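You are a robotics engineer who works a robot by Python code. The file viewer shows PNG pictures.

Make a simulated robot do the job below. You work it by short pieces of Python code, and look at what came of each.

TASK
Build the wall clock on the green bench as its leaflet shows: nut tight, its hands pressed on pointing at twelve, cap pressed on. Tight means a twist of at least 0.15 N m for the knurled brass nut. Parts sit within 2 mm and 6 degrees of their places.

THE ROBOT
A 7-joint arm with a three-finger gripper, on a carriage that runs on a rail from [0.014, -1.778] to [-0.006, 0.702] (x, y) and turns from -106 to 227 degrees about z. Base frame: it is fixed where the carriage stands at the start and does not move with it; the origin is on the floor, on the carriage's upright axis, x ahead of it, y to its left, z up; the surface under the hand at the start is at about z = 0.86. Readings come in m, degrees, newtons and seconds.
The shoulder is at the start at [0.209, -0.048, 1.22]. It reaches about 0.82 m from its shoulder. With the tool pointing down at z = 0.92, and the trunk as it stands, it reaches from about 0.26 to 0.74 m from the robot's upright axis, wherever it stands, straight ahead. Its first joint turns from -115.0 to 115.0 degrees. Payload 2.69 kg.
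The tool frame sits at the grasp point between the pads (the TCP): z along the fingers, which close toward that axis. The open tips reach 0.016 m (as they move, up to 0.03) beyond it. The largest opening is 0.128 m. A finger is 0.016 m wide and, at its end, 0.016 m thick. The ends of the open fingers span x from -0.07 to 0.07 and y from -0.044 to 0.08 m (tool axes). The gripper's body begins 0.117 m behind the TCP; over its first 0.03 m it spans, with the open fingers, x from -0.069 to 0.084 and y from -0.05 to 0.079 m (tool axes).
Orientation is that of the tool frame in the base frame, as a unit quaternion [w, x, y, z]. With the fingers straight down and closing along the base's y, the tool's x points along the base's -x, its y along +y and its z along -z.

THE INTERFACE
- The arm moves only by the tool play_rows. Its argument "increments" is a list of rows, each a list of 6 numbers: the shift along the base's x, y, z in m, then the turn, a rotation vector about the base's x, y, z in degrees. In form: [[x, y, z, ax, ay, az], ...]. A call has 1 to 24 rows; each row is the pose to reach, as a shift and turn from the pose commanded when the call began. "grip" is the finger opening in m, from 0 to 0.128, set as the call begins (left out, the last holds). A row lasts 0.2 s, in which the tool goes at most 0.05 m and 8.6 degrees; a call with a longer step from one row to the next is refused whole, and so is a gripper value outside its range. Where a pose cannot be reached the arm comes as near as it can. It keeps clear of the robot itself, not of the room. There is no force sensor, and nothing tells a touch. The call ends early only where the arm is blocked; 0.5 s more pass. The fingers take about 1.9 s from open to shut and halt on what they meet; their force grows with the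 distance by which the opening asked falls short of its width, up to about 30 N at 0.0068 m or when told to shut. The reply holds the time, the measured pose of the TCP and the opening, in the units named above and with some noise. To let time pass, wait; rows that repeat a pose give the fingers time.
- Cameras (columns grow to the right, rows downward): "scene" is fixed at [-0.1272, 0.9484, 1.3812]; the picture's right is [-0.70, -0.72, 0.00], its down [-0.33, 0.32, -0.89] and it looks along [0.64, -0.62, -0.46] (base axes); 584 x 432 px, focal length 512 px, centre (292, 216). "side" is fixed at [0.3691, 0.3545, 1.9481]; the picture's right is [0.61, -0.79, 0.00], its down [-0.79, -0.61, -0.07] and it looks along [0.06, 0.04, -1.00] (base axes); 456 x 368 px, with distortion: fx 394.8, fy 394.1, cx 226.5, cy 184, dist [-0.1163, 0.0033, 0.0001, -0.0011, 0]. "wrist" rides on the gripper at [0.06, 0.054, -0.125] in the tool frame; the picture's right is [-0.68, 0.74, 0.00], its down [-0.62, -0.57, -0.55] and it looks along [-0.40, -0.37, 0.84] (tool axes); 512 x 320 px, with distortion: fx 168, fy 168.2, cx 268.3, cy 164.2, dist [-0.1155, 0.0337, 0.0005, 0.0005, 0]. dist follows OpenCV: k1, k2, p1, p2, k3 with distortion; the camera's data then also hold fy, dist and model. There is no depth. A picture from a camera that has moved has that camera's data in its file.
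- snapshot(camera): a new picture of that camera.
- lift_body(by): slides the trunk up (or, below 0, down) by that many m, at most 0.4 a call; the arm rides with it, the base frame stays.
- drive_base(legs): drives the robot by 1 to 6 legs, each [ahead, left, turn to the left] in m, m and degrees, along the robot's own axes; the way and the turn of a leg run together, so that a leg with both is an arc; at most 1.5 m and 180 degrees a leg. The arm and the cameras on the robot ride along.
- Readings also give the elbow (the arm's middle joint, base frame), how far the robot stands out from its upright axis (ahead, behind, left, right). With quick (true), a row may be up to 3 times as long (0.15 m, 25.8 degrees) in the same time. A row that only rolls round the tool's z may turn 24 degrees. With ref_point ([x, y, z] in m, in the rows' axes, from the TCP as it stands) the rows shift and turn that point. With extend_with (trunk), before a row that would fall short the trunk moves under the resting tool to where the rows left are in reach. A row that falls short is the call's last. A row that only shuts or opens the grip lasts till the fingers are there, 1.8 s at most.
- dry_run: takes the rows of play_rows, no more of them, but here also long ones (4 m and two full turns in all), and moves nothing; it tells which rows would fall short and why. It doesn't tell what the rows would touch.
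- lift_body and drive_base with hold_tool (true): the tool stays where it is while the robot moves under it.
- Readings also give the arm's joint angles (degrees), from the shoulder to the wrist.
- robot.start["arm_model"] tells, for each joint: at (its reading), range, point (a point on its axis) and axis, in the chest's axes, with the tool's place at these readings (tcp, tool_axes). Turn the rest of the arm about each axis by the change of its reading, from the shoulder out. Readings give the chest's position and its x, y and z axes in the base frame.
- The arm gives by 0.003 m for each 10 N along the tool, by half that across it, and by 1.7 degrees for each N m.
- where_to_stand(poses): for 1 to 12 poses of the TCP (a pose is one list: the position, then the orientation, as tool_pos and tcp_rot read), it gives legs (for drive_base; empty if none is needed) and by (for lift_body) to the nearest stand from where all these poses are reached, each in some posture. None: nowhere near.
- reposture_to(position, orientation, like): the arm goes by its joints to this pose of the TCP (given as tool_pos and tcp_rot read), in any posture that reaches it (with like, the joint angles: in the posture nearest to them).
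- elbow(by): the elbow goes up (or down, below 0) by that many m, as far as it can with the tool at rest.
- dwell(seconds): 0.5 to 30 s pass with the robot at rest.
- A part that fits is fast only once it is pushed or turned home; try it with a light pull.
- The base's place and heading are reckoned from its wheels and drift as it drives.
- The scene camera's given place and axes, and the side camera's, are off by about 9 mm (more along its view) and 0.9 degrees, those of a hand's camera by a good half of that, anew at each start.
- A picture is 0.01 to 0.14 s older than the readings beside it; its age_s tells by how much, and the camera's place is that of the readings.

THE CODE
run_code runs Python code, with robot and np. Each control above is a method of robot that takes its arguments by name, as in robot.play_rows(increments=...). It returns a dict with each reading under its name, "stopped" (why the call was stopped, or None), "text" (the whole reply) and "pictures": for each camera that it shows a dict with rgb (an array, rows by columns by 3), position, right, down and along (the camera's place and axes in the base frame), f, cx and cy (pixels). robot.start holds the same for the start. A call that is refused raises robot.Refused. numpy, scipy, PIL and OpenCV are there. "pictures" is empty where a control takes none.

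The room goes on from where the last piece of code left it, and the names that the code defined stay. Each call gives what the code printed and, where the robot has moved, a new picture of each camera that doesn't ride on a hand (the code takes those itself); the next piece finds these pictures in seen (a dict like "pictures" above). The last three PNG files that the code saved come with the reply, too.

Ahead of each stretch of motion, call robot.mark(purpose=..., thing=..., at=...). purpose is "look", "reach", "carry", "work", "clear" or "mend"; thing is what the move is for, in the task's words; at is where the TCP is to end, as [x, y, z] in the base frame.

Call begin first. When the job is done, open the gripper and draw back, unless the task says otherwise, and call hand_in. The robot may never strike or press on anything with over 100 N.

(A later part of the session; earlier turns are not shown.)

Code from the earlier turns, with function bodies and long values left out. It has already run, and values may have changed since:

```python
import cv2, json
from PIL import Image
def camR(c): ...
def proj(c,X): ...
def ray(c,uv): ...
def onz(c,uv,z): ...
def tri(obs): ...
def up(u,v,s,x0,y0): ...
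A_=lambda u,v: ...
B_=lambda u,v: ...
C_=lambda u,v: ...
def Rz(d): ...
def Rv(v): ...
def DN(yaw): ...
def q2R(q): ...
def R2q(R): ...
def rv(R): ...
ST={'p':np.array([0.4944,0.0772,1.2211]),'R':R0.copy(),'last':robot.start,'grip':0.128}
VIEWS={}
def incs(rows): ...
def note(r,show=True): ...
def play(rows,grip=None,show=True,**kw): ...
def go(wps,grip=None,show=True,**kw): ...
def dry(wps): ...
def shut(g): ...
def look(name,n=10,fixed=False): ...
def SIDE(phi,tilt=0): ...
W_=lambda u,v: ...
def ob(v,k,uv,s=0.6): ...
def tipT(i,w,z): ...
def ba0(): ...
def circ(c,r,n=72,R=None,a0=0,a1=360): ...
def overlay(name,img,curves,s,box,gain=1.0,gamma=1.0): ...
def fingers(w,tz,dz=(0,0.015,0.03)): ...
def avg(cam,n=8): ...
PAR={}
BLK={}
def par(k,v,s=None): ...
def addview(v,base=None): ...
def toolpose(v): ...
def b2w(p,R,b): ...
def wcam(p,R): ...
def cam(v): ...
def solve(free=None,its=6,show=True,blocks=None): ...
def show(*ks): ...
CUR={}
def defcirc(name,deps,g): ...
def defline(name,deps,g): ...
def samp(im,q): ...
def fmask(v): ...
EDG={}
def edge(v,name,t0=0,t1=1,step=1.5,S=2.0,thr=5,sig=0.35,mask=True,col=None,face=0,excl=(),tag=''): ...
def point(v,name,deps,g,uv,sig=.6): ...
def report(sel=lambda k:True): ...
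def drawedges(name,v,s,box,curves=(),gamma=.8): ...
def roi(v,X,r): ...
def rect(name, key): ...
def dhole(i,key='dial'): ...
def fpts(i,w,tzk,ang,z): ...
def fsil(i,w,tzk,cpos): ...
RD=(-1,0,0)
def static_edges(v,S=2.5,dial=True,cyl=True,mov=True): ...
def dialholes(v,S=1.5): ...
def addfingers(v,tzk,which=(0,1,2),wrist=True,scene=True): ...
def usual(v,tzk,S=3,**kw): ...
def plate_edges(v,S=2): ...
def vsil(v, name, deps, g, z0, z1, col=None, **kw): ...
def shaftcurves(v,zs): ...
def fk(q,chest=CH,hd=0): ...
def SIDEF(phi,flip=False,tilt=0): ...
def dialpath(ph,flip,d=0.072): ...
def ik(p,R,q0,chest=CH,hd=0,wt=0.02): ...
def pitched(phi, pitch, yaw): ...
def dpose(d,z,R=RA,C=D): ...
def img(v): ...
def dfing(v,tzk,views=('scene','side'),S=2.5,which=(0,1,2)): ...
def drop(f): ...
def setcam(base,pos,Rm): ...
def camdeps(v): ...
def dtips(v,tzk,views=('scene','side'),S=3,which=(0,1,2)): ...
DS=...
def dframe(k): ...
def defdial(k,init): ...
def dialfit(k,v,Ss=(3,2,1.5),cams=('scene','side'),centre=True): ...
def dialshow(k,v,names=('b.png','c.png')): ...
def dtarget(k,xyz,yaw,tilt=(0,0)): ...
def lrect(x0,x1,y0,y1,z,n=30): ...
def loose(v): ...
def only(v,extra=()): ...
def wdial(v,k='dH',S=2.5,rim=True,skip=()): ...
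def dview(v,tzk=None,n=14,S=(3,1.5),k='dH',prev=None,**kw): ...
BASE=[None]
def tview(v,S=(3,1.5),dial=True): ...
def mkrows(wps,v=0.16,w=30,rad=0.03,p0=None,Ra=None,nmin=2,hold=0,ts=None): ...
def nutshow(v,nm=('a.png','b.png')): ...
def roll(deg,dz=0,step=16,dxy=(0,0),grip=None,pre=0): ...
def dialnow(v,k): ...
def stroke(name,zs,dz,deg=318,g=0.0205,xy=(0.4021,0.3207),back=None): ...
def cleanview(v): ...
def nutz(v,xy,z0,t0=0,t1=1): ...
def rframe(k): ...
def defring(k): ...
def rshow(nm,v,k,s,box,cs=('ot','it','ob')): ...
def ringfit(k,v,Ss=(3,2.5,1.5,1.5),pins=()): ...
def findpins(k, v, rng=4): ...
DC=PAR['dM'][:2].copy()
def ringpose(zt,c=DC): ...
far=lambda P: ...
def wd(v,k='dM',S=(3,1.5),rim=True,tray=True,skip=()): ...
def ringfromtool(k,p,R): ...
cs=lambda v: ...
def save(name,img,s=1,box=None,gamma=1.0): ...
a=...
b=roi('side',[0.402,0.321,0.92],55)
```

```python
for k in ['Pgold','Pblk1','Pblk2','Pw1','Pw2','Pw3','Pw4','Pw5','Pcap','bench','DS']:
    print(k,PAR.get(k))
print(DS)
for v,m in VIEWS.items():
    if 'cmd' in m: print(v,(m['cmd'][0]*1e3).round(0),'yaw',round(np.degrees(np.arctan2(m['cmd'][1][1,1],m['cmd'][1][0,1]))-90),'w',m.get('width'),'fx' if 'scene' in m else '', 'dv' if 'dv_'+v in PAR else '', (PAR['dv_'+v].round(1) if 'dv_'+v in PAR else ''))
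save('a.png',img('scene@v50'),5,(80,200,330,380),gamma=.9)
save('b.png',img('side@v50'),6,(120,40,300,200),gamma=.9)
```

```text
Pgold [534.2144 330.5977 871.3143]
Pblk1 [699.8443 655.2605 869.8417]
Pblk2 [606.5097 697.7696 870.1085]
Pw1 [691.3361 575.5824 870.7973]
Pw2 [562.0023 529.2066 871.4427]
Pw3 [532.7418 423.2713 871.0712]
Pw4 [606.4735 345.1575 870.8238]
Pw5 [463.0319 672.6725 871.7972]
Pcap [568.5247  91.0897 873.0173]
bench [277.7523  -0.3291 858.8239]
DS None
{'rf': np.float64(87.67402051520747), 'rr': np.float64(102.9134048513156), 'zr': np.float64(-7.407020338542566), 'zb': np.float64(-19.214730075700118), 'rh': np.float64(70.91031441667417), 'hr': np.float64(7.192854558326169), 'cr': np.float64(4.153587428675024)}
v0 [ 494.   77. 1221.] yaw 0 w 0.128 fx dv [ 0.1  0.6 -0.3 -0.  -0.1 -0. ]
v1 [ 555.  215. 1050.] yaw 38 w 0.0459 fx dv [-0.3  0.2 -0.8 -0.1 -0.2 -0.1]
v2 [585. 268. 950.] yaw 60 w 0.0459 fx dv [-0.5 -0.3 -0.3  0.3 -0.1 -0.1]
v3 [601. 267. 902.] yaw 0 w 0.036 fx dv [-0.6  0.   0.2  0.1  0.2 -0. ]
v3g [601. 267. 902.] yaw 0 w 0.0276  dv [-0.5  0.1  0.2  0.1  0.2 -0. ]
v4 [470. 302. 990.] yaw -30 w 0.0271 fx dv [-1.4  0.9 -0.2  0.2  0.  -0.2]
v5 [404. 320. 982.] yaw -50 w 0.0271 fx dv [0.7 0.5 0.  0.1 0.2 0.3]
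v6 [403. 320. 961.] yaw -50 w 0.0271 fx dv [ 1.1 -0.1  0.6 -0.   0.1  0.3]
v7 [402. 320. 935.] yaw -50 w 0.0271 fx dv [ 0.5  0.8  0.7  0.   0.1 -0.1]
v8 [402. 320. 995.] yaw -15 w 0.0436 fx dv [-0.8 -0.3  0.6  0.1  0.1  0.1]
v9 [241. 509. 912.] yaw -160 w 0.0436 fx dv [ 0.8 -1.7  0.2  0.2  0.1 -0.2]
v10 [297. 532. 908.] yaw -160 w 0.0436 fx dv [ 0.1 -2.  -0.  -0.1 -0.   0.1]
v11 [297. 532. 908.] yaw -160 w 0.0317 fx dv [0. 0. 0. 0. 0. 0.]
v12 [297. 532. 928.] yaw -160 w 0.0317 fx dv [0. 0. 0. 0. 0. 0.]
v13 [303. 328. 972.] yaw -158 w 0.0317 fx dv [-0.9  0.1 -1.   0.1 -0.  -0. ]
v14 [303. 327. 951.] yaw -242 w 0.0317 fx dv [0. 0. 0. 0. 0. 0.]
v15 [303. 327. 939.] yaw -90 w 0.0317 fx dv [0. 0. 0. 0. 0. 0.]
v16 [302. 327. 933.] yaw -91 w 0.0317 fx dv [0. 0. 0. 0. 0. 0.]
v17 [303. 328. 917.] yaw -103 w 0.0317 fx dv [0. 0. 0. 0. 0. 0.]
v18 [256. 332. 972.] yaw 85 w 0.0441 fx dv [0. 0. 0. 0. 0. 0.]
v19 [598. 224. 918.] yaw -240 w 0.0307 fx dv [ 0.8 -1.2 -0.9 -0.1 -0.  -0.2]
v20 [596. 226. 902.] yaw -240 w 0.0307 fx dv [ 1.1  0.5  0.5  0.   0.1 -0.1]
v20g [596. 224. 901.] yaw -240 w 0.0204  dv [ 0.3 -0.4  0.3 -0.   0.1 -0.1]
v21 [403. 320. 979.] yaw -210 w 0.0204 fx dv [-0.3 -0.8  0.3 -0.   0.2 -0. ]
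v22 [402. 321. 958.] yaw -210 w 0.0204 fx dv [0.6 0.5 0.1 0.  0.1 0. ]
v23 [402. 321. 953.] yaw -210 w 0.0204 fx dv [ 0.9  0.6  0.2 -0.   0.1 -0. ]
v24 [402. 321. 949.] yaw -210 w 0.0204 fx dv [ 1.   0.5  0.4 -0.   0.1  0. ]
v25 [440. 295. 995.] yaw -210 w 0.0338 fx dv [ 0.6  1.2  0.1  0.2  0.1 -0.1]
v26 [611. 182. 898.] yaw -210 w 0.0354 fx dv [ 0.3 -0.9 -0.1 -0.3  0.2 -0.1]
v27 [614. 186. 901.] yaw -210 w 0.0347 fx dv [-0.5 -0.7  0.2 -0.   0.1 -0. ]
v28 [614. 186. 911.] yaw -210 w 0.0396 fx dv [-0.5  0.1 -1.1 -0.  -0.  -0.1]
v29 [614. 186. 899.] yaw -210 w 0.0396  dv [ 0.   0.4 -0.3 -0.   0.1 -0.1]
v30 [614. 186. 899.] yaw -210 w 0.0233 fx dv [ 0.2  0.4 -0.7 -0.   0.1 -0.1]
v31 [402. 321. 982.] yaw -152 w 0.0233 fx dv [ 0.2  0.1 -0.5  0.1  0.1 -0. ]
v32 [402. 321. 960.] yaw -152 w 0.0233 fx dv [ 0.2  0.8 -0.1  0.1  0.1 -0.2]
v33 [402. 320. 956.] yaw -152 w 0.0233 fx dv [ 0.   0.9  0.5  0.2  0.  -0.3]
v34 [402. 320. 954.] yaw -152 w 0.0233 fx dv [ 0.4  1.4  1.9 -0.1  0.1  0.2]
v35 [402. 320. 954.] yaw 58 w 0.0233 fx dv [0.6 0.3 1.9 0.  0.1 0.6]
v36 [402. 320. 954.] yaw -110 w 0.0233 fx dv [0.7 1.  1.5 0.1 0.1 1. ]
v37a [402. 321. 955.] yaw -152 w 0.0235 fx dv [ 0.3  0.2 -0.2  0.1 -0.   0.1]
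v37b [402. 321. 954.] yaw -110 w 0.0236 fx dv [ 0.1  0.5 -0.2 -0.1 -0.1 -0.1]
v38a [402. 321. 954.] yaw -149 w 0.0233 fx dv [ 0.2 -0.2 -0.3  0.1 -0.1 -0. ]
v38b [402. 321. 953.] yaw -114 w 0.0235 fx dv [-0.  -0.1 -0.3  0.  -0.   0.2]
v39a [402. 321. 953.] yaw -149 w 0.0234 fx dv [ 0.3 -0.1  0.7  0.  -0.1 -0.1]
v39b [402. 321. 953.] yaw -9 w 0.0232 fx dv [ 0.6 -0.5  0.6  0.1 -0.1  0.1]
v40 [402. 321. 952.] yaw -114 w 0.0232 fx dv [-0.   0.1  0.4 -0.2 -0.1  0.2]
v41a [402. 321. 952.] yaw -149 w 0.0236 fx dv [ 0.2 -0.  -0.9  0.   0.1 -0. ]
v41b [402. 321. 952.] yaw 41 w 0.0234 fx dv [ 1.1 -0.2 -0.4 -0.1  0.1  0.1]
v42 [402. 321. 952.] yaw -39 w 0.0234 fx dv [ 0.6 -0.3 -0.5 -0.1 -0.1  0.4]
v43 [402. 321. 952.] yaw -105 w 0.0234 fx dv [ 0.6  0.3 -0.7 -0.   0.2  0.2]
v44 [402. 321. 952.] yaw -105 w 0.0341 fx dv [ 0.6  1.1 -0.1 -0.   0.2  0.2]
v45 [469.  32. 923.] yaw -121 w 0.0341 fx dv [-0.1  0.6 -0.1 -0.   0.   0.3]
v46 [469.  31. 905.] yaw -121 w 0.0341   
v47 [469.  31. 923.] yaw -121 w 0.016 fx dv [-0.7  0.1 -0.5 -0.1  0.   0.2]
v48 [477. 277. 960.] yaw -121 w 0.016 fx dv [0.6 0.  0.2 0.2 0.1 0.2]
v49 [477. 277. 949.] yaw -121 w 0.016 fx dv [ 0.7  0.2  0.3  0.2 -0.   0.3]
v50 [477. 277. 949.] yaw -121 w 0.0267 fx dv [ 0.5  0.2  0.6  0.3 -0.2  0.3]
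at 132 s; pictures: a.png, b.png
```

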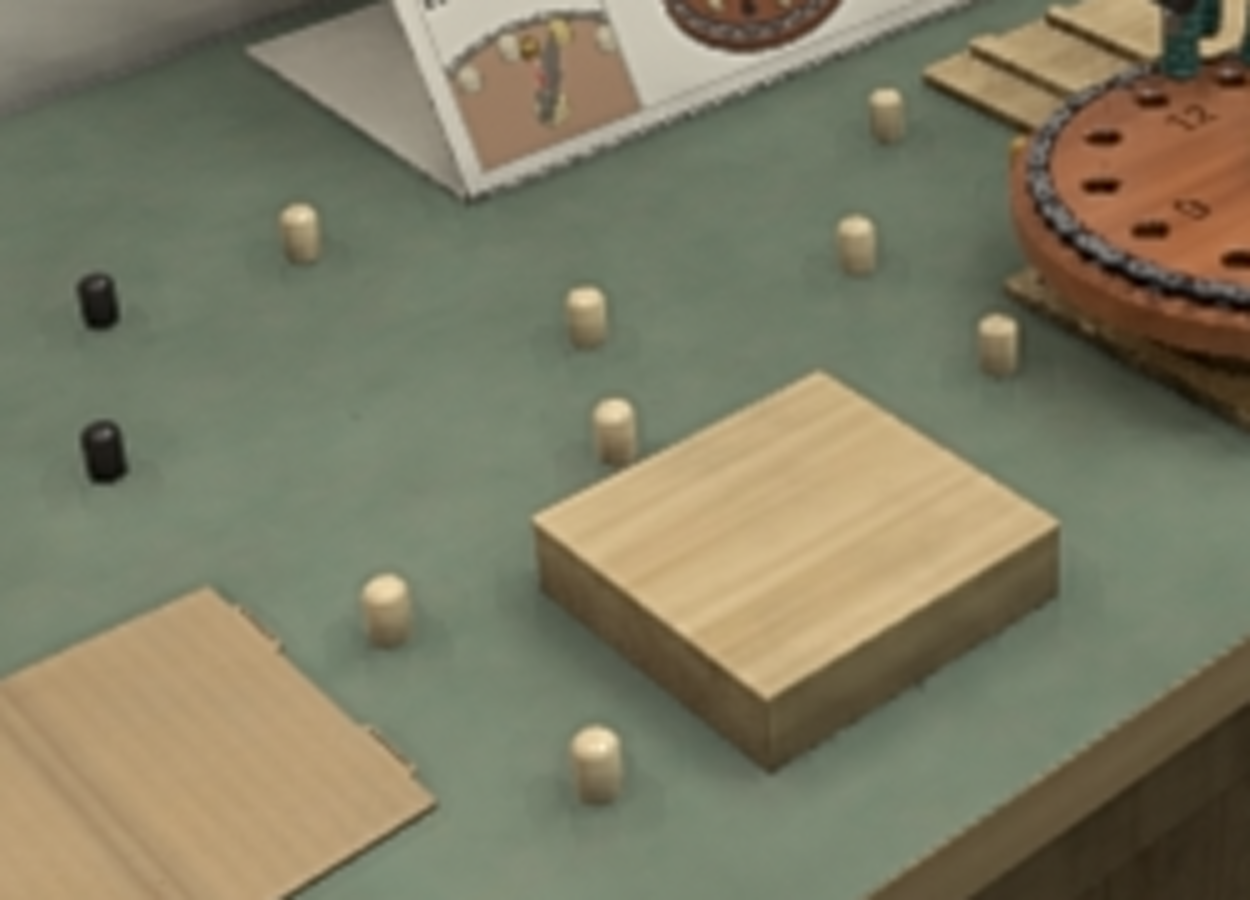

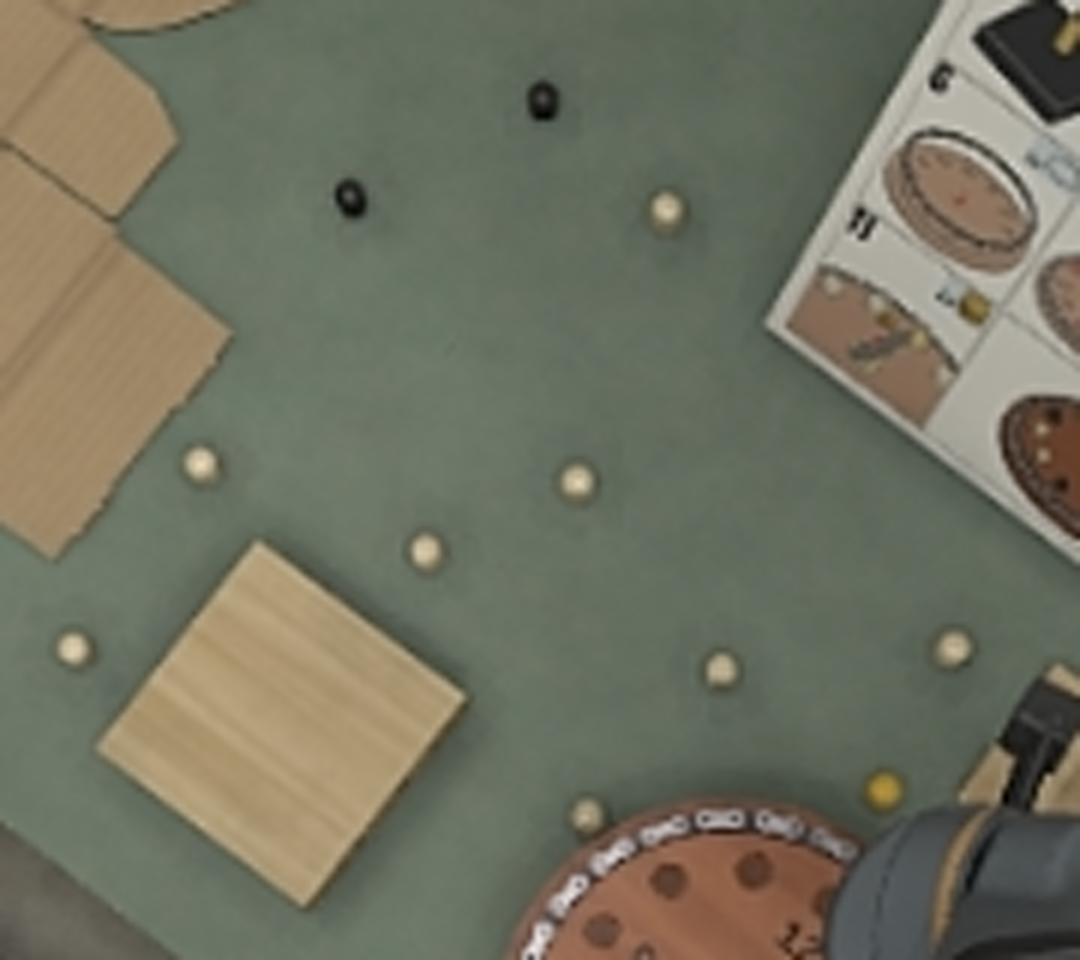

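```python
def inview(v,X,m=8):
    c=cam(v); X=np.array(X,float); q=(X-c['position'])@camR(c).T
    if q[2]<0.02 or np.hypot(q[0],q[1])>2.0*q[2]: return None
    uv=proj(c,X)[0]; h,w=img(v).shape[:2]
    if not(m<uv[0]<w-m and m<uv[1]<h-m): return None
    return uv,np.linalg.norm(q)
def montage(name,items,r=14,s=7,cols=7,gamma=.85,curves=None):
    T=[]
    for v,X in items:
        uv=proj(cam(v),np.array(X,float))[0]; x0,y0=int(round(uv[0]-r)),int(round(uv[1]-r))
        im=cv2.copyMakeBorder(np.asarray(img(v),np.float32),60,60,60,60,cv2.BORDER_CONSTANT)
        cs=[c+60 for c in curves(v,X)] if curves else []
        t=overlay(None,im,cs,s,(x0+60,y0+60,x0+60+2*r,y0+60+2*r),gamma=gamma)
        cv2.putText(t,v,(3,14),0,.5,(255,255,255),1); T.append(t)
    while len(T)%cols: T.append(np.zeros_like(T[0]))
    Image.fromarray(np.vstack([np.hstack(T[i:i+cols]) for i in range(0,len(T),cols)])).save(name)
GV=[v for v in VIEWS if 'dv_'+v in PAR and np.any(PAR['dv_'+v]!=0) and 'cmd' in VIEWS[v]]
def bestviews(X,n=14):
    L=[(inview(v,X),v) for v in GV]; L=[(a[1],v) for a,v in L if a is not None]
    L=[(d,v) for d,v in L if not fmask(v)[tuple(inview(v,X)[0][::-1].round().astype(int))]]
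    return [v for d,v in sorted(L)][:n]
X=[.534,.3306,.871]; montage('m1.png',[(v,X) for v in bestviews(X,21)],cols=7,s=6)
X=[.6065,.345,.871]; montage('m2.png',[(v,X) for v in bestviews(X,21)],cols=7,s=6)
X=[.425,.212,.871]; montage('m3.png',[(v,X) for v in bestviews(X,21)],cols=7,s=3,r=30)
```

```text
at 132 s; pictures: m1.png, m2.png, m3.png
```

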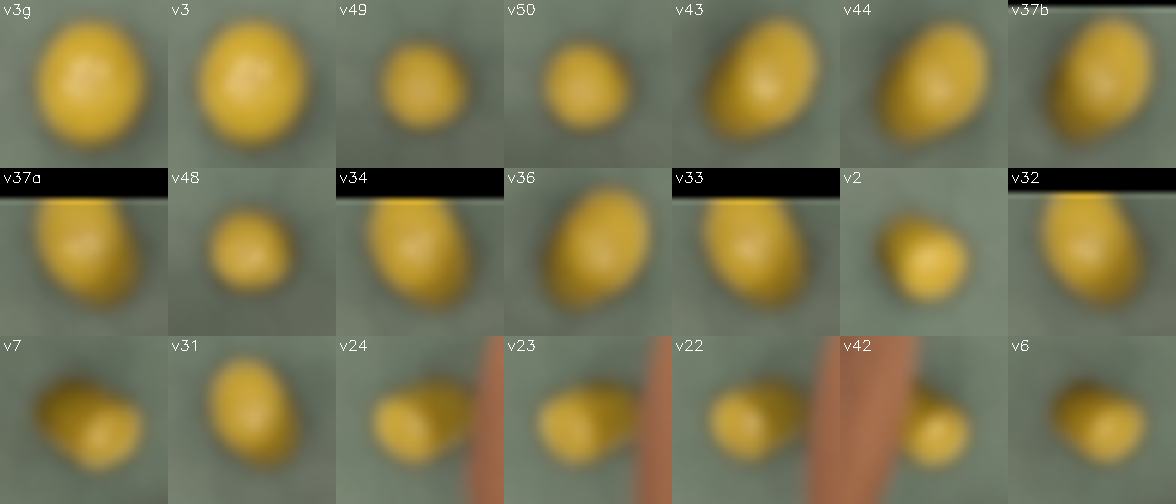

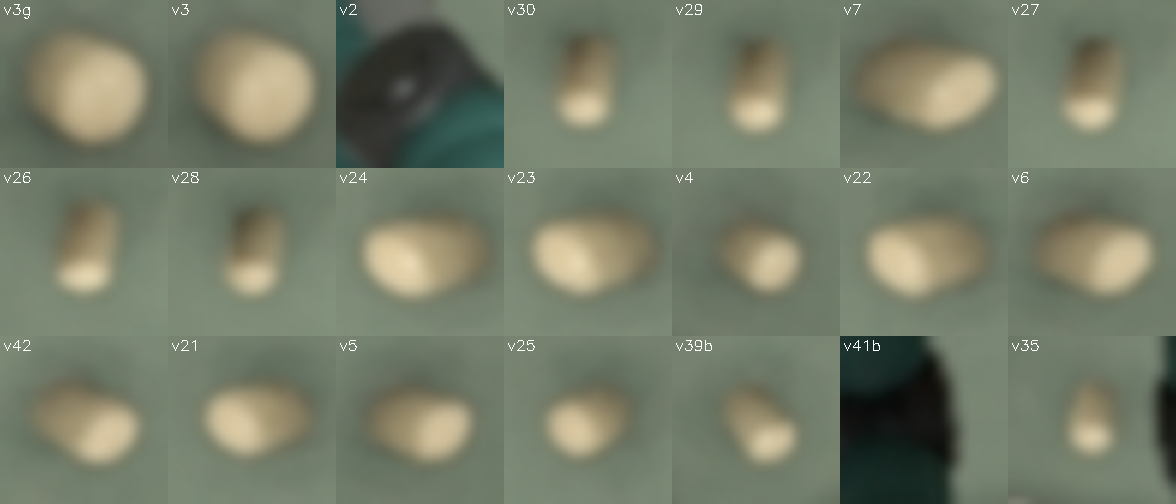

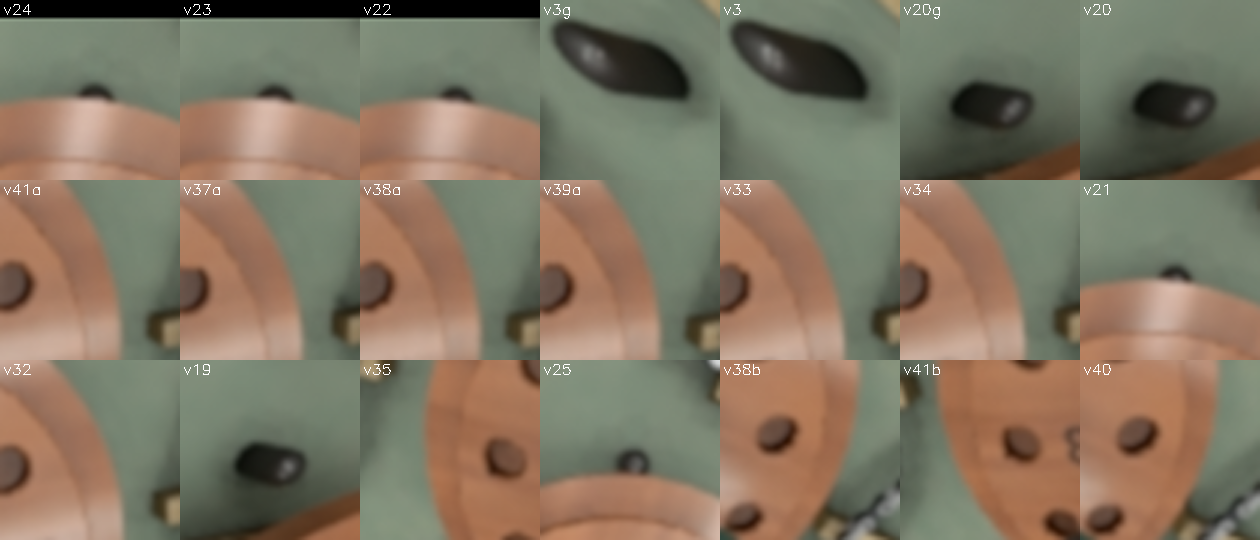

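```python
par('pegs',[7,21,3,860.0],[1,3,2,.5])  # r,H,dome height,z of bench
def pegpts(x,y,z0=None,Rm=None):
    r,H,d,zb=PAR['pegs']; z0=zb if z0 is None else z0
    prof=[(r-.6,0),(r,.8)]+[(r*np.cos(t),H-d+d*np.sin(t)) for t in np.radians([0,20,40,60,80])]
    a=np.linspace(0,2*np.pi,40,endpoint=False)
    Q=np.vstack([np.stack([rr*np.cos(a),rr*np.sin(a),0*a+zz],1) for rr,zz in prof])
    if Rm is not None: Q=Q@Rm.T
    return (Q+[x,y,z0])*1e-3
def hull(uv,step=1.2):
    h=cv2.convexHull(uv.astype(np.float32))[:,0].astype(float); h=np.vstack([h,h[:1]])
    L=np.r_[0,np.cumsum(np.linalg.norm(np.diff(h,axis=0),axis=1))]; s=np.arange(0,L[-1],step)
    f=lambda s:np.stack([np.interp(s%L[-1],L,h[:,0]),np.interp(s%L[-1],L,h[:,1])],1)
    P=f(s); t=f(s+.4)-f(s-.4); n=np.stack([t[:,1],-t[:,0]],1); n/=np.linalg.norm(n,axis=1,keepdims=True)
    if ((P-P.mean(0))*n).sum()<0: n=-n
    return P,n
def silh(v,name,deps,pts,col,S=2.0,thr=4,sig=.35,keep=None,mask=True):
    key=('e',v,name); BLK.pop(key,None); EDG.pop(key,None)
    c=cam(v); im=img(v); P,n=hull(proj(c,pts())); h,w=im.shape[:2]
    ok=(P[:,0]>4)&(P[:,0]<w-5)&(P[:,1]>4)&(P[:,1]<h-5); P,n=P[ok],n[ok]
    if mask and len(P): m=fmask(v); ok=~m[P[:,1].round().astype(int),P[:,0].round().astype(int)]; P,n=P[ok],n[ok]
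    if keep and len(P): ok=keep(P,n); P,n=P[ok],n[ok]
    if len(P)<3: return 0
    s=np.arange(-S-.5,S+.51,.125); pr=samp(im,P[:,None]+s[None,:,None]*n[:,None]); d=pr[:,:-8]-pr[:,8:]; s=s[4:-4]
    G=np.linalg.norm(d,axis=2) if col is None else d@(np.array(col,float)/np.linalg.norm(col))
    i=G.argmax(1); ok=(i>0)&(i<len(s)-1)&(G.max(1)>thr)
    if ok.sum()<3: return 0
    o=P[ok]+s[i[ok]][:,None]*n[ok]; n=n[ok]; hm=(o*n).sum(1); sg=sig*np.sqrt(1+len(o)/12)
    BLK[key]=(camdeps(v)+deps,lambda:((proj(cam(v),pts())@n.T).max(0)-hm)/sg); EDG[key]=(o,sg); return len(o)
def greenout(v,d=3.0):
    def keep(P,n):
        q=samp(img(v),(P+d*n)[:,None])[:,0]; return (q[:,1]>q[:,0]+2)&(q[:,1]>q[:,2])&(q[:,0]>.72*q[:,1])&(q[:,1]>45)
    return keep
PEG={'G':(534,330.6),'K1':(699.8,655.3),'K2':(606.5,697.8),'K3':(427,213),'W1':(691.3,575.6),'W2':(562,529.2),'W3':(532.7,423.3),'W4':(606.5,345.2),'W5':(463,672.7),'W6':(360,664.5),'W7':(430,434),'W8':(490,600)}
PEG['W8']=tuple(onz(cam('side'),up(427,551,6,120,40),.872)[0][:2]*1e3); PEG['W7']=tuple(onz(cam('side'),up(587,815,6,120,40),.872)[0][:2]*1e3); print(PEG['W8'],PEG['W7'])
COL={'G':(1,0,-1),'K':(-1,-1,-1),'W':(1,-.55,-.2)}
for k,xy in PEG.items(): par('p'+k,xy)
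def pegsil(k,v,S,**kw): return silh(v,'p'+k,['p'+k,'pegs'],lambda:pegpts(*PAR['p'+k]),COL[k[0]],S=S,thr=2.0 if k[0]=='W' else 4,keep=greenout(v),**kw)
USE={}
for k in PEG:
    X=[*PAR['p'+k]*1e-3,.871]; USE[k]=bestviews(X,24)+['scene@v50','side@v50','scene@v0','side@v0','scene@v45','side@v45']
isp=lambda b:len(b)>2 and b[2] in ['p'+k for k in PEG]
for S in (4,2.5,1.5):
    for k in PEG:
        for v in USE[k]: pegsil(k,v,S)
    solve(free=['p'+k for k in PEG]+(['pegs'] if S<4 else []),blocks=isp)
show('pegs',*['p'+k for k in PEG])
```

```text
Traceback (most recent call last):
  File "code79", line 34, in <module>
    PEG['W8']=tuple(onz(cam('side'),up(427,551,6,120,40),.872)[0][:2]*1e3); PEG['W7']=tuple(onz(cam('side'),up(587,815,6,120,40),.872)[0][:2]*1e3); print(PEG['W8'],PEG['W7'])
                    ~~~~~~~~~~~~~~~~~~~~~~~~~~~~~~~~~~~~~~~~~~~~~^^^^
IndexError: invalid index to scalar variable.
at 132 s; pictures: none, as the robot has not moved
```

```python
PEG['W8']=tuple(onz(cam('side'),up(427,551,6,120,40),.872)[:2]*1e3); PEG['W7']=tuple(onz(cam('side'),up(587,815,6,120,40),.872)[:2]*1e3); print(PEG['W8'],PEG['W7'])
COL={'G':(1,0,-1),'K':(-1,-1,-1),'W':(1,-.55,-.2)}
for k,xy in PEG.items(): par('p'+k,xy)
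def pegsil(k,v,S,**kw): return silh(v,'p'+k,['p'+k,'pegs'],lambda:pegpts(*PAR['p'+k]),COL[k[0]],S=S,thr=2.0 if k[0]=='W' else 4,keep=greenout(v),**kw)
USE={}
for k in PEG:
    X=[*PAR['p'+k]*1e-3,.871]; USE[k]=bestviews(X,24)+['scene@v50','side@v50','scene@v0','side@v0','scene@v45','side@v45']
isp=lambda b:len(b)>2 and b[2] in ['p'+k for k in PEG]
for S in (4,2.5,1.5):
    for k in PEG:
        for v in USE[k]: pegsil(k,v,S)
    solve(free=['p'+k for k in PEG]+(['pegs'] if S<4 else []),blocks=isp)
show('pegs',*['p'+k for k in PEG])
def pm(name,ks,n=10,**kw):
    items=[(v,[*PAR['p'+k]*1e-3,.871]) for k in ks for v in ([v for v in USE[k] if ('e',v,'p'+k) in BLK and '@' not in v][:n-2]+['scene@v50','side@v50'])]
    def cur(v,X):
        k=min(PEG,key=lambda k:np.linalg.norm(PAR['p'+k]*1e-3-X[:2])); e=EDG.get(('e',v,'p'+k))
        return [hull(proj(cam(v),pegpts(*PAR['p'+k])),2)[0]]+([e[0]] if e is not None and len(e[0])>3 else [])
    montage(name,items,cols=n,curves=cur,**kw)
pm('m1.png',['G','W4','W3','W7','K3'],n=8,s=6,r=13)
pm('m2.png',['W2','W8','W1','W5','W6','K1','K2'],n=8,s=7,r=10)
```

```text
(np.float64(494.82119877153), np.float64(564.136736657411)) (np.float64(442.673014032528), np.float64(430.9607333617484))
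cost 3574.9 n 8014 it 5
cost 2119.7 n 7997 it 5
cost 1832.8 n 7397 it 5
pegs [  6.47  18.72   1.8  861.59] +- [0.02 0.19 0.24 0.06]
pG [534.31 330.39] +- [0.04 0.04]
pK1 [699.85 655.18] +- [0.13 0.13]
pK2 [606.79 697.59] +- [0.12 0.12]
pK3 [423.35 217.11] +- [0.09 0.07]
pW1 [690.9  575.51] +- [0.12 0.13]
pW2 [562.93 529.14] +- [0.05 0.07]
pW3 [533.04 422.93] +- [0.04 0.04]
pW4 [606.36 344.8 ] +- [0.06 0.05]
pW5 [463.65 672.66] +- [0.06 0.12]
pW6 [360.46 664.84] +- [0.09 0.13]
pW7 [442.56 430.81] +- [0.04 0.05]
pW8 [494.57 564.74] +- [0.05 0.1 ]
at 132 s; pictures: m1.png, m2.png
```

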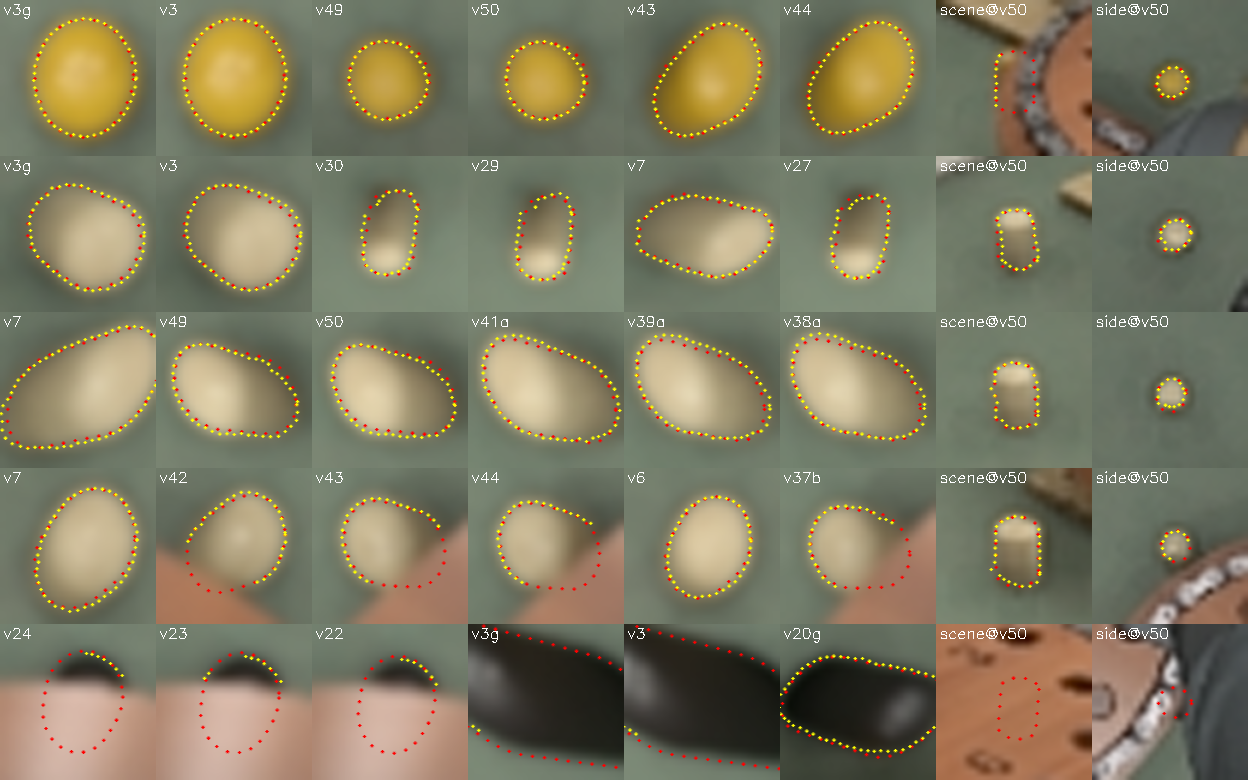

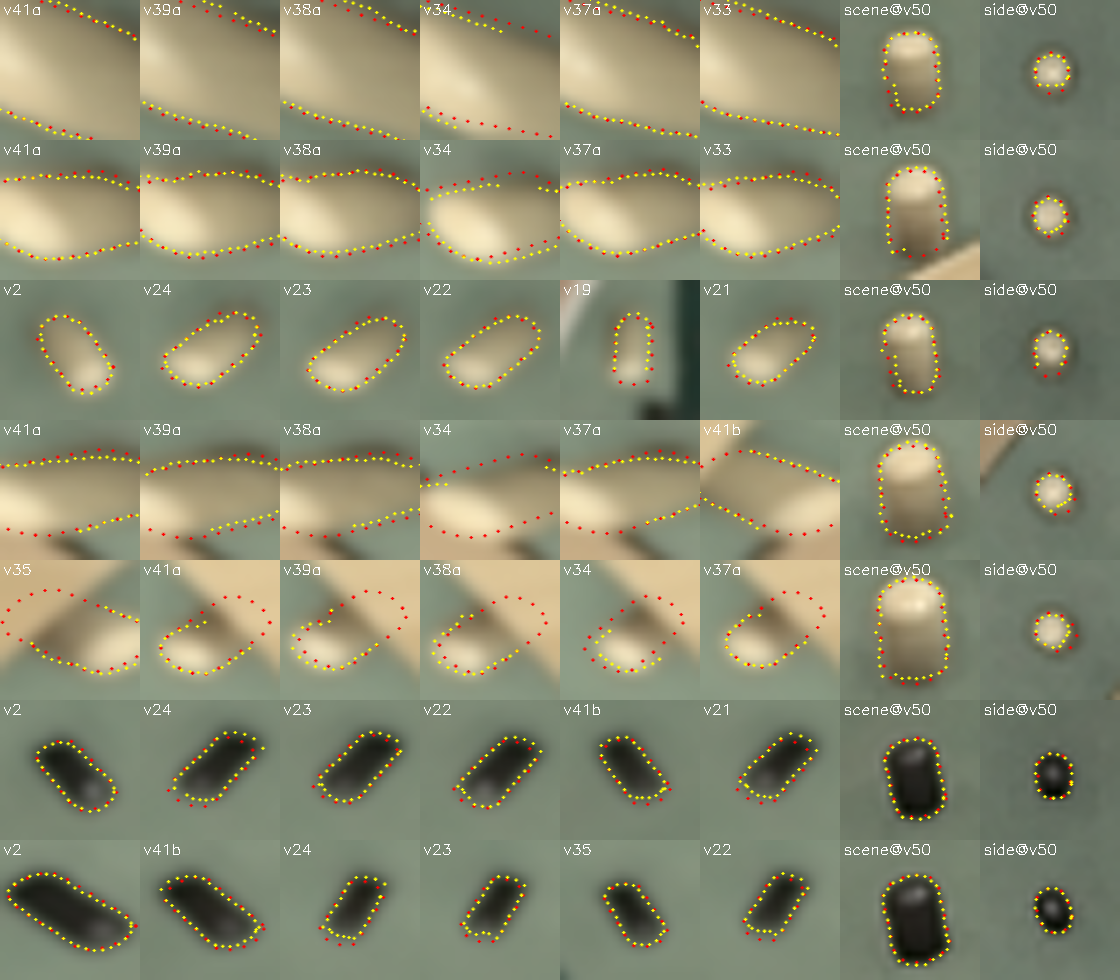

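```python
def hole(i,k='dM'):
    d=PAR[k]; a=np.radians(d[5]-30*i); return np.array([d[0]+DS['rh']*np.cos(a),d[1]+DS['rh']*np.sin(a),d[2]])
items=[]
for v,hs in (('v50',(0,11,10,9)),('v44',(0,1,2,11)),('v24',(2,3,4,5)),('v42',(9,10,11,0))):
    for i in hs: items.append((v,hole(i)*1e-3))
def cur(v,X):
    return [proj(cam(v),circ(np.array(X)-[0,0,dz],.0072,24)) for dz in (0,.005,.010)]
montage('m1.png',items,r=15,s=10,cols=4,gamma=.7,curves=cur)
montage('m2.png',items,r=15,s=10,cols=4,gamma=.6)
for v in ('v50','v44','v24','v42'): print(v,cam(v)['position'])
```

```text
v50 [0.546  0.3006 1.0855]
v44 [0.4691 0.3631 1.0844]
v24 [0.4251 0.2466 1.0827]
v42 [0.3914 0.3979 1.084 ]
at 132 s; pictures: m1.png, m2.png
```

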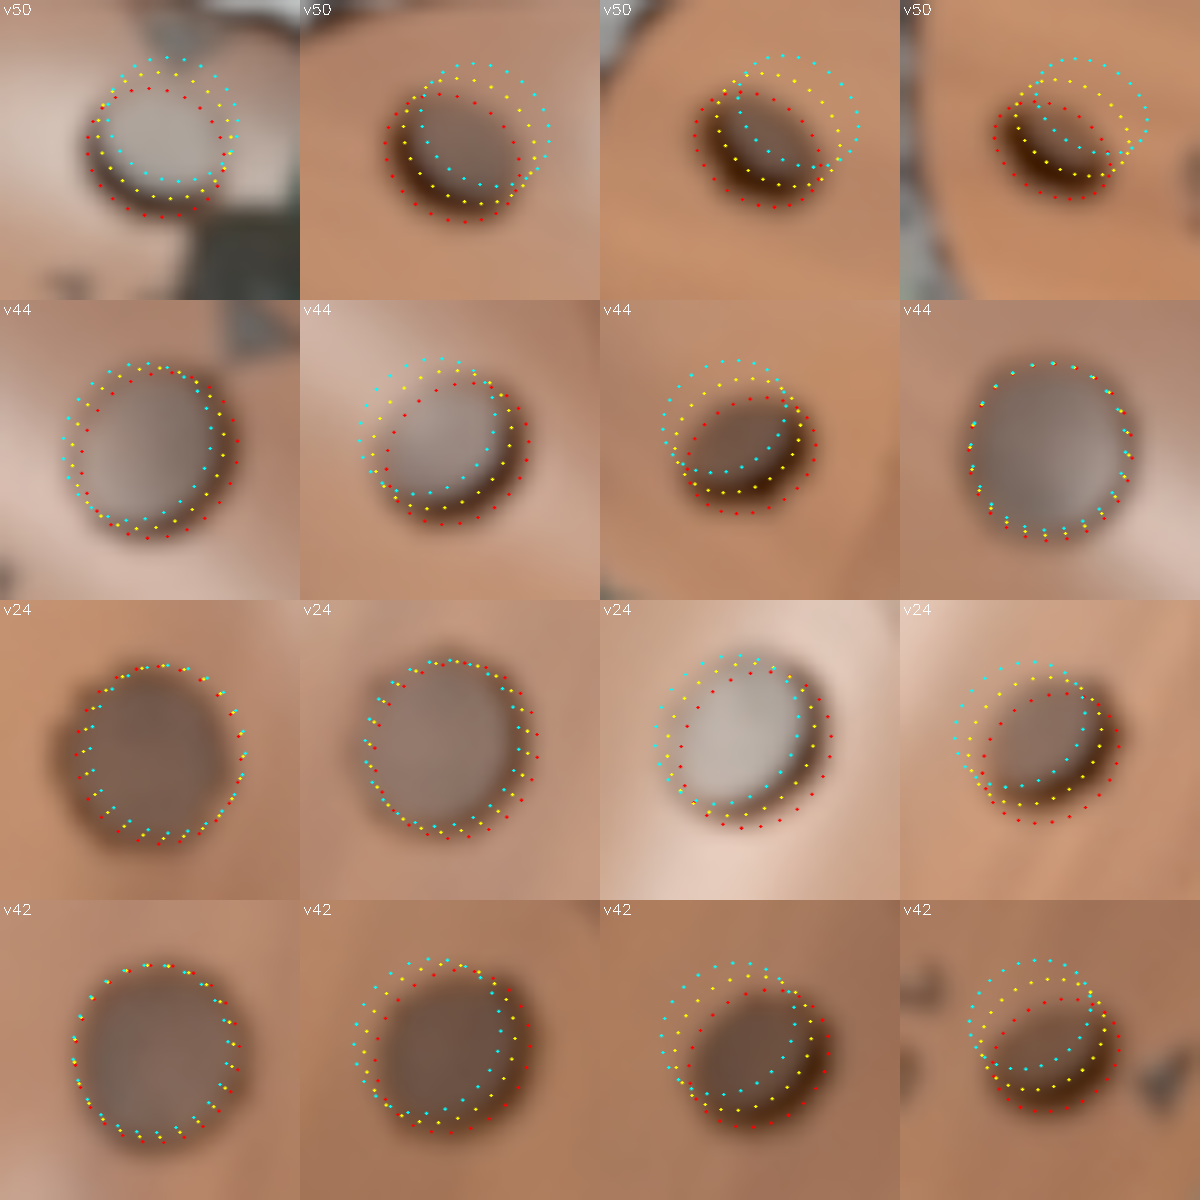

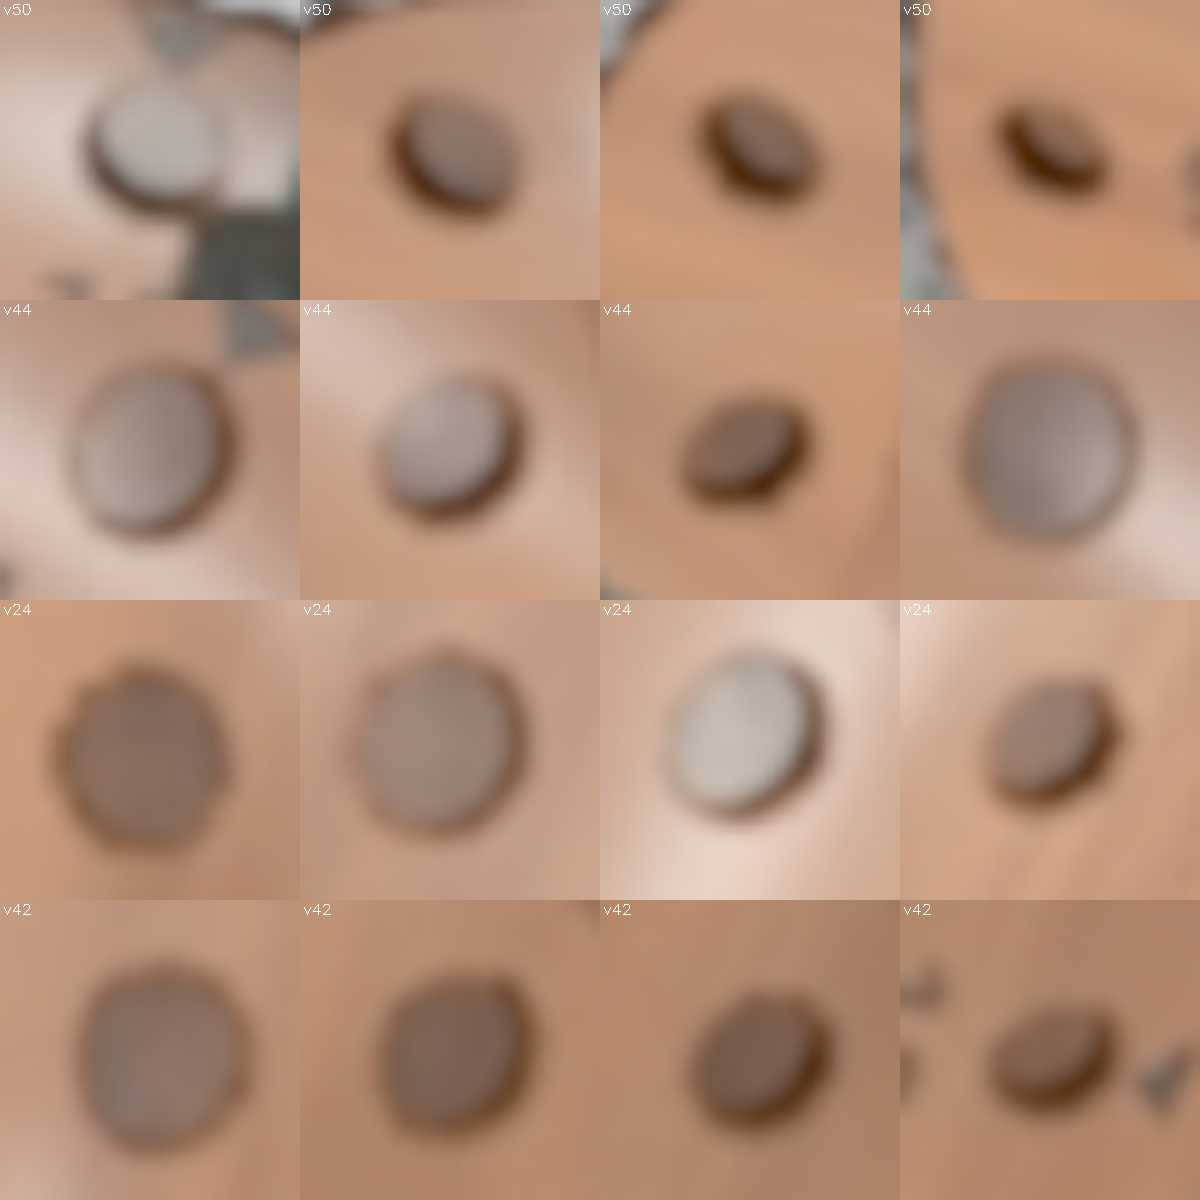

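```python
ZG=0.8991
def pxy(k): return PAR['p'+k]*1e-3
g=pxy('G')-[.0003,.0002]
robot.mark(purpose='reach',thing='brass peg',at=[g[0],g[1],ZG])
p0=ST['p']
wps=[(p0+[0,0,.016],None,.07),([g[0],g[1],.966],DN(-86)),([g[0],g[1],.935],None,.1),([g[0],g[1],ZG],None,.05)]
rows=mkrows(wps,w=36)
for p,R in rows: print((p*1e3).round(1),round(np.degrees(np.arctan2(R[1,1],R[0,1]))-90,1))
print(dry([(w[0],w[1]) for w in wps]))
play(rows,grip=0.023)
FILLED={}; ONB=set(PEG)
def reg(v,prev=None,n=10,S=(3,1.5),dial=True,pegs=True,tray=True,skip=(),excl=(),fixed=True,dolook=True,extra=()):
    if dolook: look(v,n,fixed=fixed); addview(v,BASE[0]); loose(v)
    if prev: PAR['dv_'+v]=PAR['dv_'+prev].copy()
    for s in S:
        if dial: wdial(v,'dM',S=s,skip=tuple(skip)+tuple(FILLED))
        if tray:
            for i in range(4): edge(v,'tray%d'%i,.03,.97,col=RD,S=s,step=3)
        if pegs:
            for k in ONB:
                a=inview(v,[*pxy(k),.871])
                if k not in excl and a is not None and a[1]<.33: pegsil(k,v,s,sig=.5)
        only(v,extra)
    show('dv_'+v); return toolpose(v)
p,R=reg('v51',excl=('G',))
print('true',(p*1e3).round(2),'peg',PAR['pG'].round(2))
c=cam('v51')
overlay('a.png',img('v51'),[hull(proj(c,pegpts(*PAR['pG'])),2)[0]],7,(200,90,340,220),gamma=.8)
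drawedges('b.png','v51',2,(0,0,512,320))
```

```text
[476.6 276.7 952.8] -121.1
[478.5 278.4 959.7] -120.0
[485.1 284.5 964.9] -115.9
[495.7 294.4 965.6] -109.5
[506.7 304.7 965.7] -102.7
[517.7 315.  965.8] -96.0
[527.6 324.2 964. ] -89.9
[533.  329.3 954.4] -86.6
[534.  330.2 939.5] -86.0
[534.  330.2 926.9] -86.0
[534.  330.2 917.3] -86.0
[534.  330.2 908. ] -86.0
[534.  330.2 901.6] -86.0
[534.  330.2 899.1] -86.0
every row is in reach
t 134.8 cmd [0.534  0.3302 0.8991] meas-cmd mm [ 0.5 -0.4 -0.8] deg [0.23 0.25 0.3 ] w 0.0228 q [-33.4, -1.8, 59.7, 87.5, -9.4, 38.1, 110.7] chest 1.241  
dv_v51 [ 0.49 -0.29 -0.43  0.1   0.22  0.42] +- [0.08 0.06 0.09 0.04 0.04 0.03]
true [534.51 329.9  898.67] peg [534.31 330.39]
at 135 s; pictures: scene, side, a.png, b.png
```

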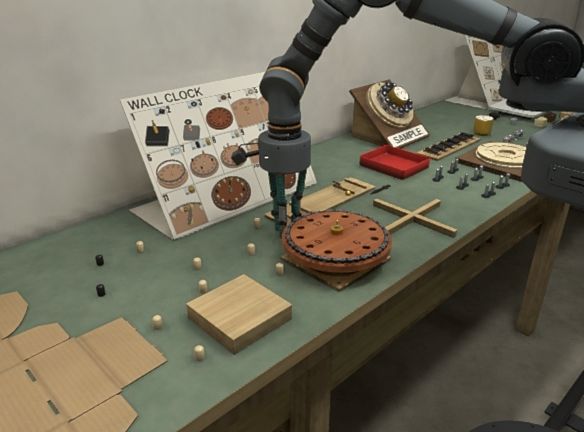

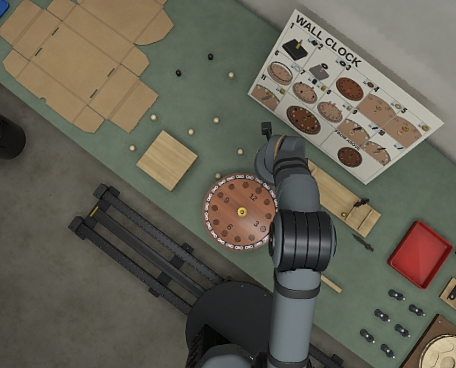

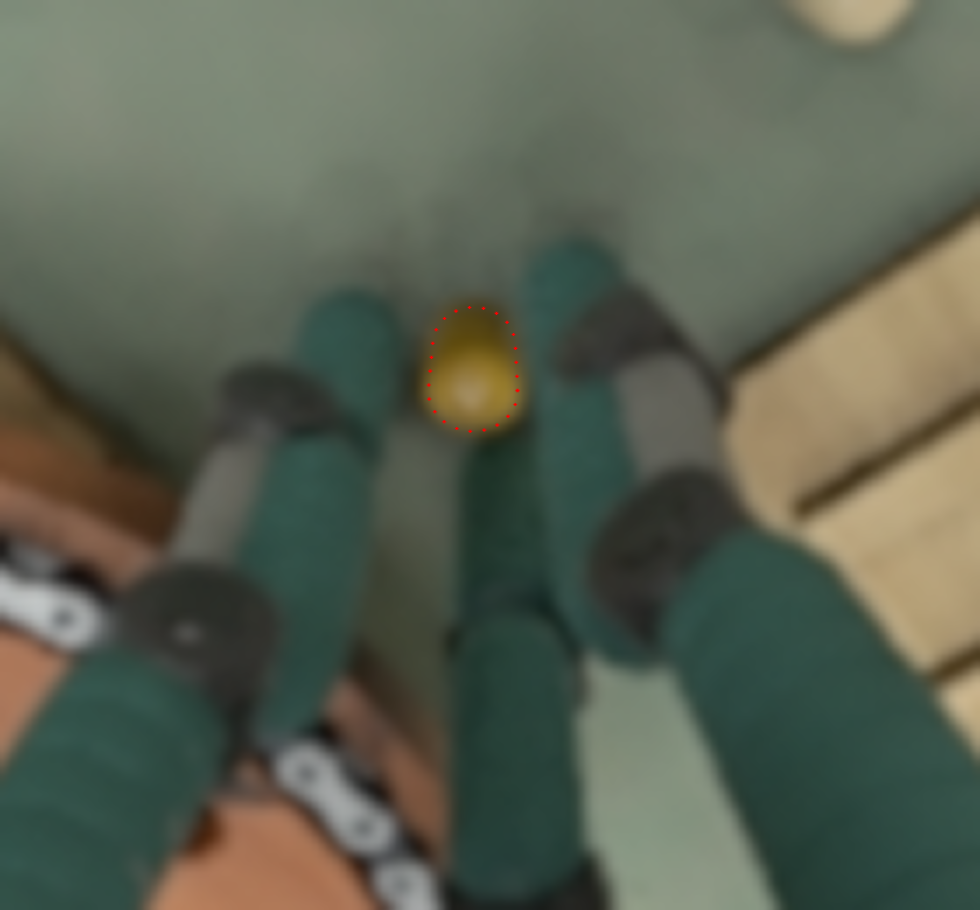

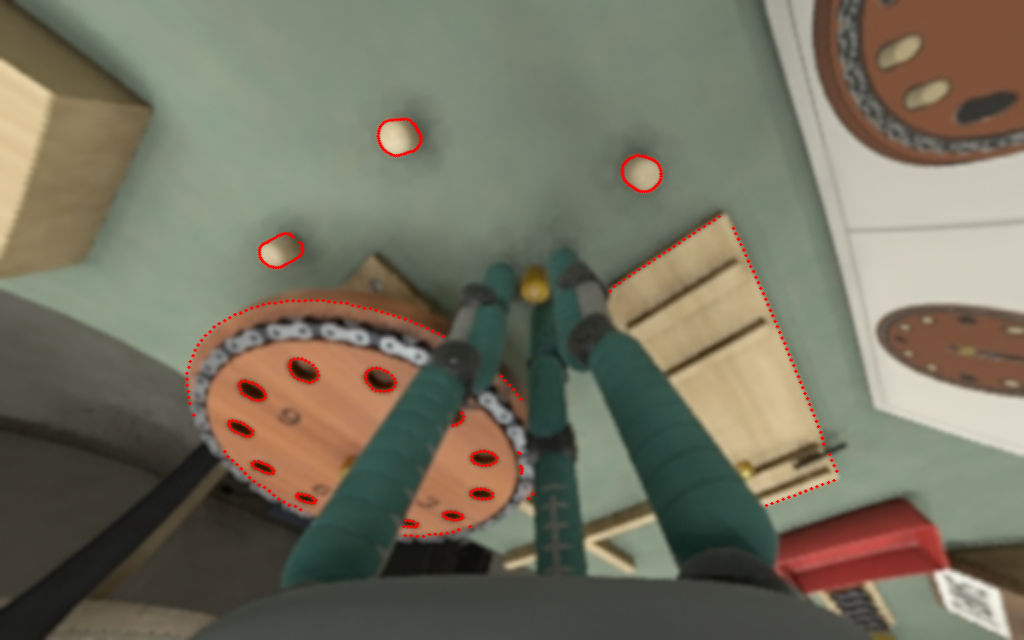

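```python
shut(0.007)
reg('v52',prev='v51',excl=('G',),fixed=False)
ONB.discard('G')
zt=toolpose('v52')[0][2]*1e3; HANG=zt-860.6; print('peg bottom below TCP',HANG)
h=hole(0)*1e-3; zh=h[2]+HANG*1e-3+.004
robot.mark(purpose='carry',thing='brass peg',at=[h[0],h[1],h[2]+HANG*1e-3-.0075])
p0=ST['p']; tx,ty=h[0]-.0003,h[1]-.0002
wps=[(p0+[0,0,.02],None,.08),([p0[0],p0[1],.98],None),([tx,ty,.985],None,.14),([tx,ty,zh],None,.05)]
rows=mkrows(wps)
for p,R in rows: print((p*1e3).round(1))
play(rows)
p,R=reg('v53')
print('true',(p*1e3).round(2),'peg bottom',(p*1e3+R[:,2]*HANG).round(2),'hole',hole(0).round(2))
def pegview(name,v,i,hang,box=(225,105,315,175),s=12):
    p,R=toolpose(v); c=cam(v); b=p*1e3+R[:,2]*hang
    return overlay(name,img(v),[hull(proj(c,pegpts(b[0],b[1],b[2]+1,R@np.diag([1,-1,-1]))),1.5)[0],proj(c,circ(hole(i)*1e-3,DS['hr']*1e-3,30))],s,box,gamma=.75)
pegview('a.png','v53',0,HANG)
drawedges('b.png','v53',2,(0,0,512,320))
b=roi('scene',h,30); save('c.png',img('scene@v53'),14,b,gamma=.8)
```

```text
t 136.0 cmd [0.534  0.3302 0.8991] meas-cmd mm [ 0.6 -0.3 -0.9] deg [0.23 0.25 0.3 ] w 0.0137 q [-33.4, -1.8, 59.7, 87.5, -9.4, 38.1, 110.7] chest 1.241  
dv_v52 [ 0.94 -0.01 -1.02  0.12  0.2   0.42] +- [0.08 0.07 0.09 0.03 0.04 0.03]
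peg bottom below TCP 37.47503151550859
[534.  330.2 903.3]
[534.  330.2 916.9]
[534.  330.2 941.7]
[529.4 329.4 967.4]
[512.8 326.6 980.8]
[488.8 322.6 982.9]
[475.1 320.3 979.2]
[472.6 319.8 970.6]
[472.6 319.8 963.6]
[472.6 319.8 961. ]
t 138.3 cmd [0.4726 0.3198 0.961 ] meas-cmd mm [ 0.2 -0.9 -0.1] deg [0.23 0.25 0.3 ] w 0.0137 q [-35.7, -2.7, 42.9, 108.1, -8.1, 33.7, 115.1] chest 1.241  
dv_v53 [-0.28  0.16 -0.46  0.13  0.14  0.4 ] +- [0.12 0.08 0.11 0.05 0.06 0.03]
true [472.28 320.01 960.52] peg bottom [472.19 320.1  923.04] hole [472.86 320.05 919.51]
at 138 s; pictures: scene, side, a.png, b.png, c.png
```

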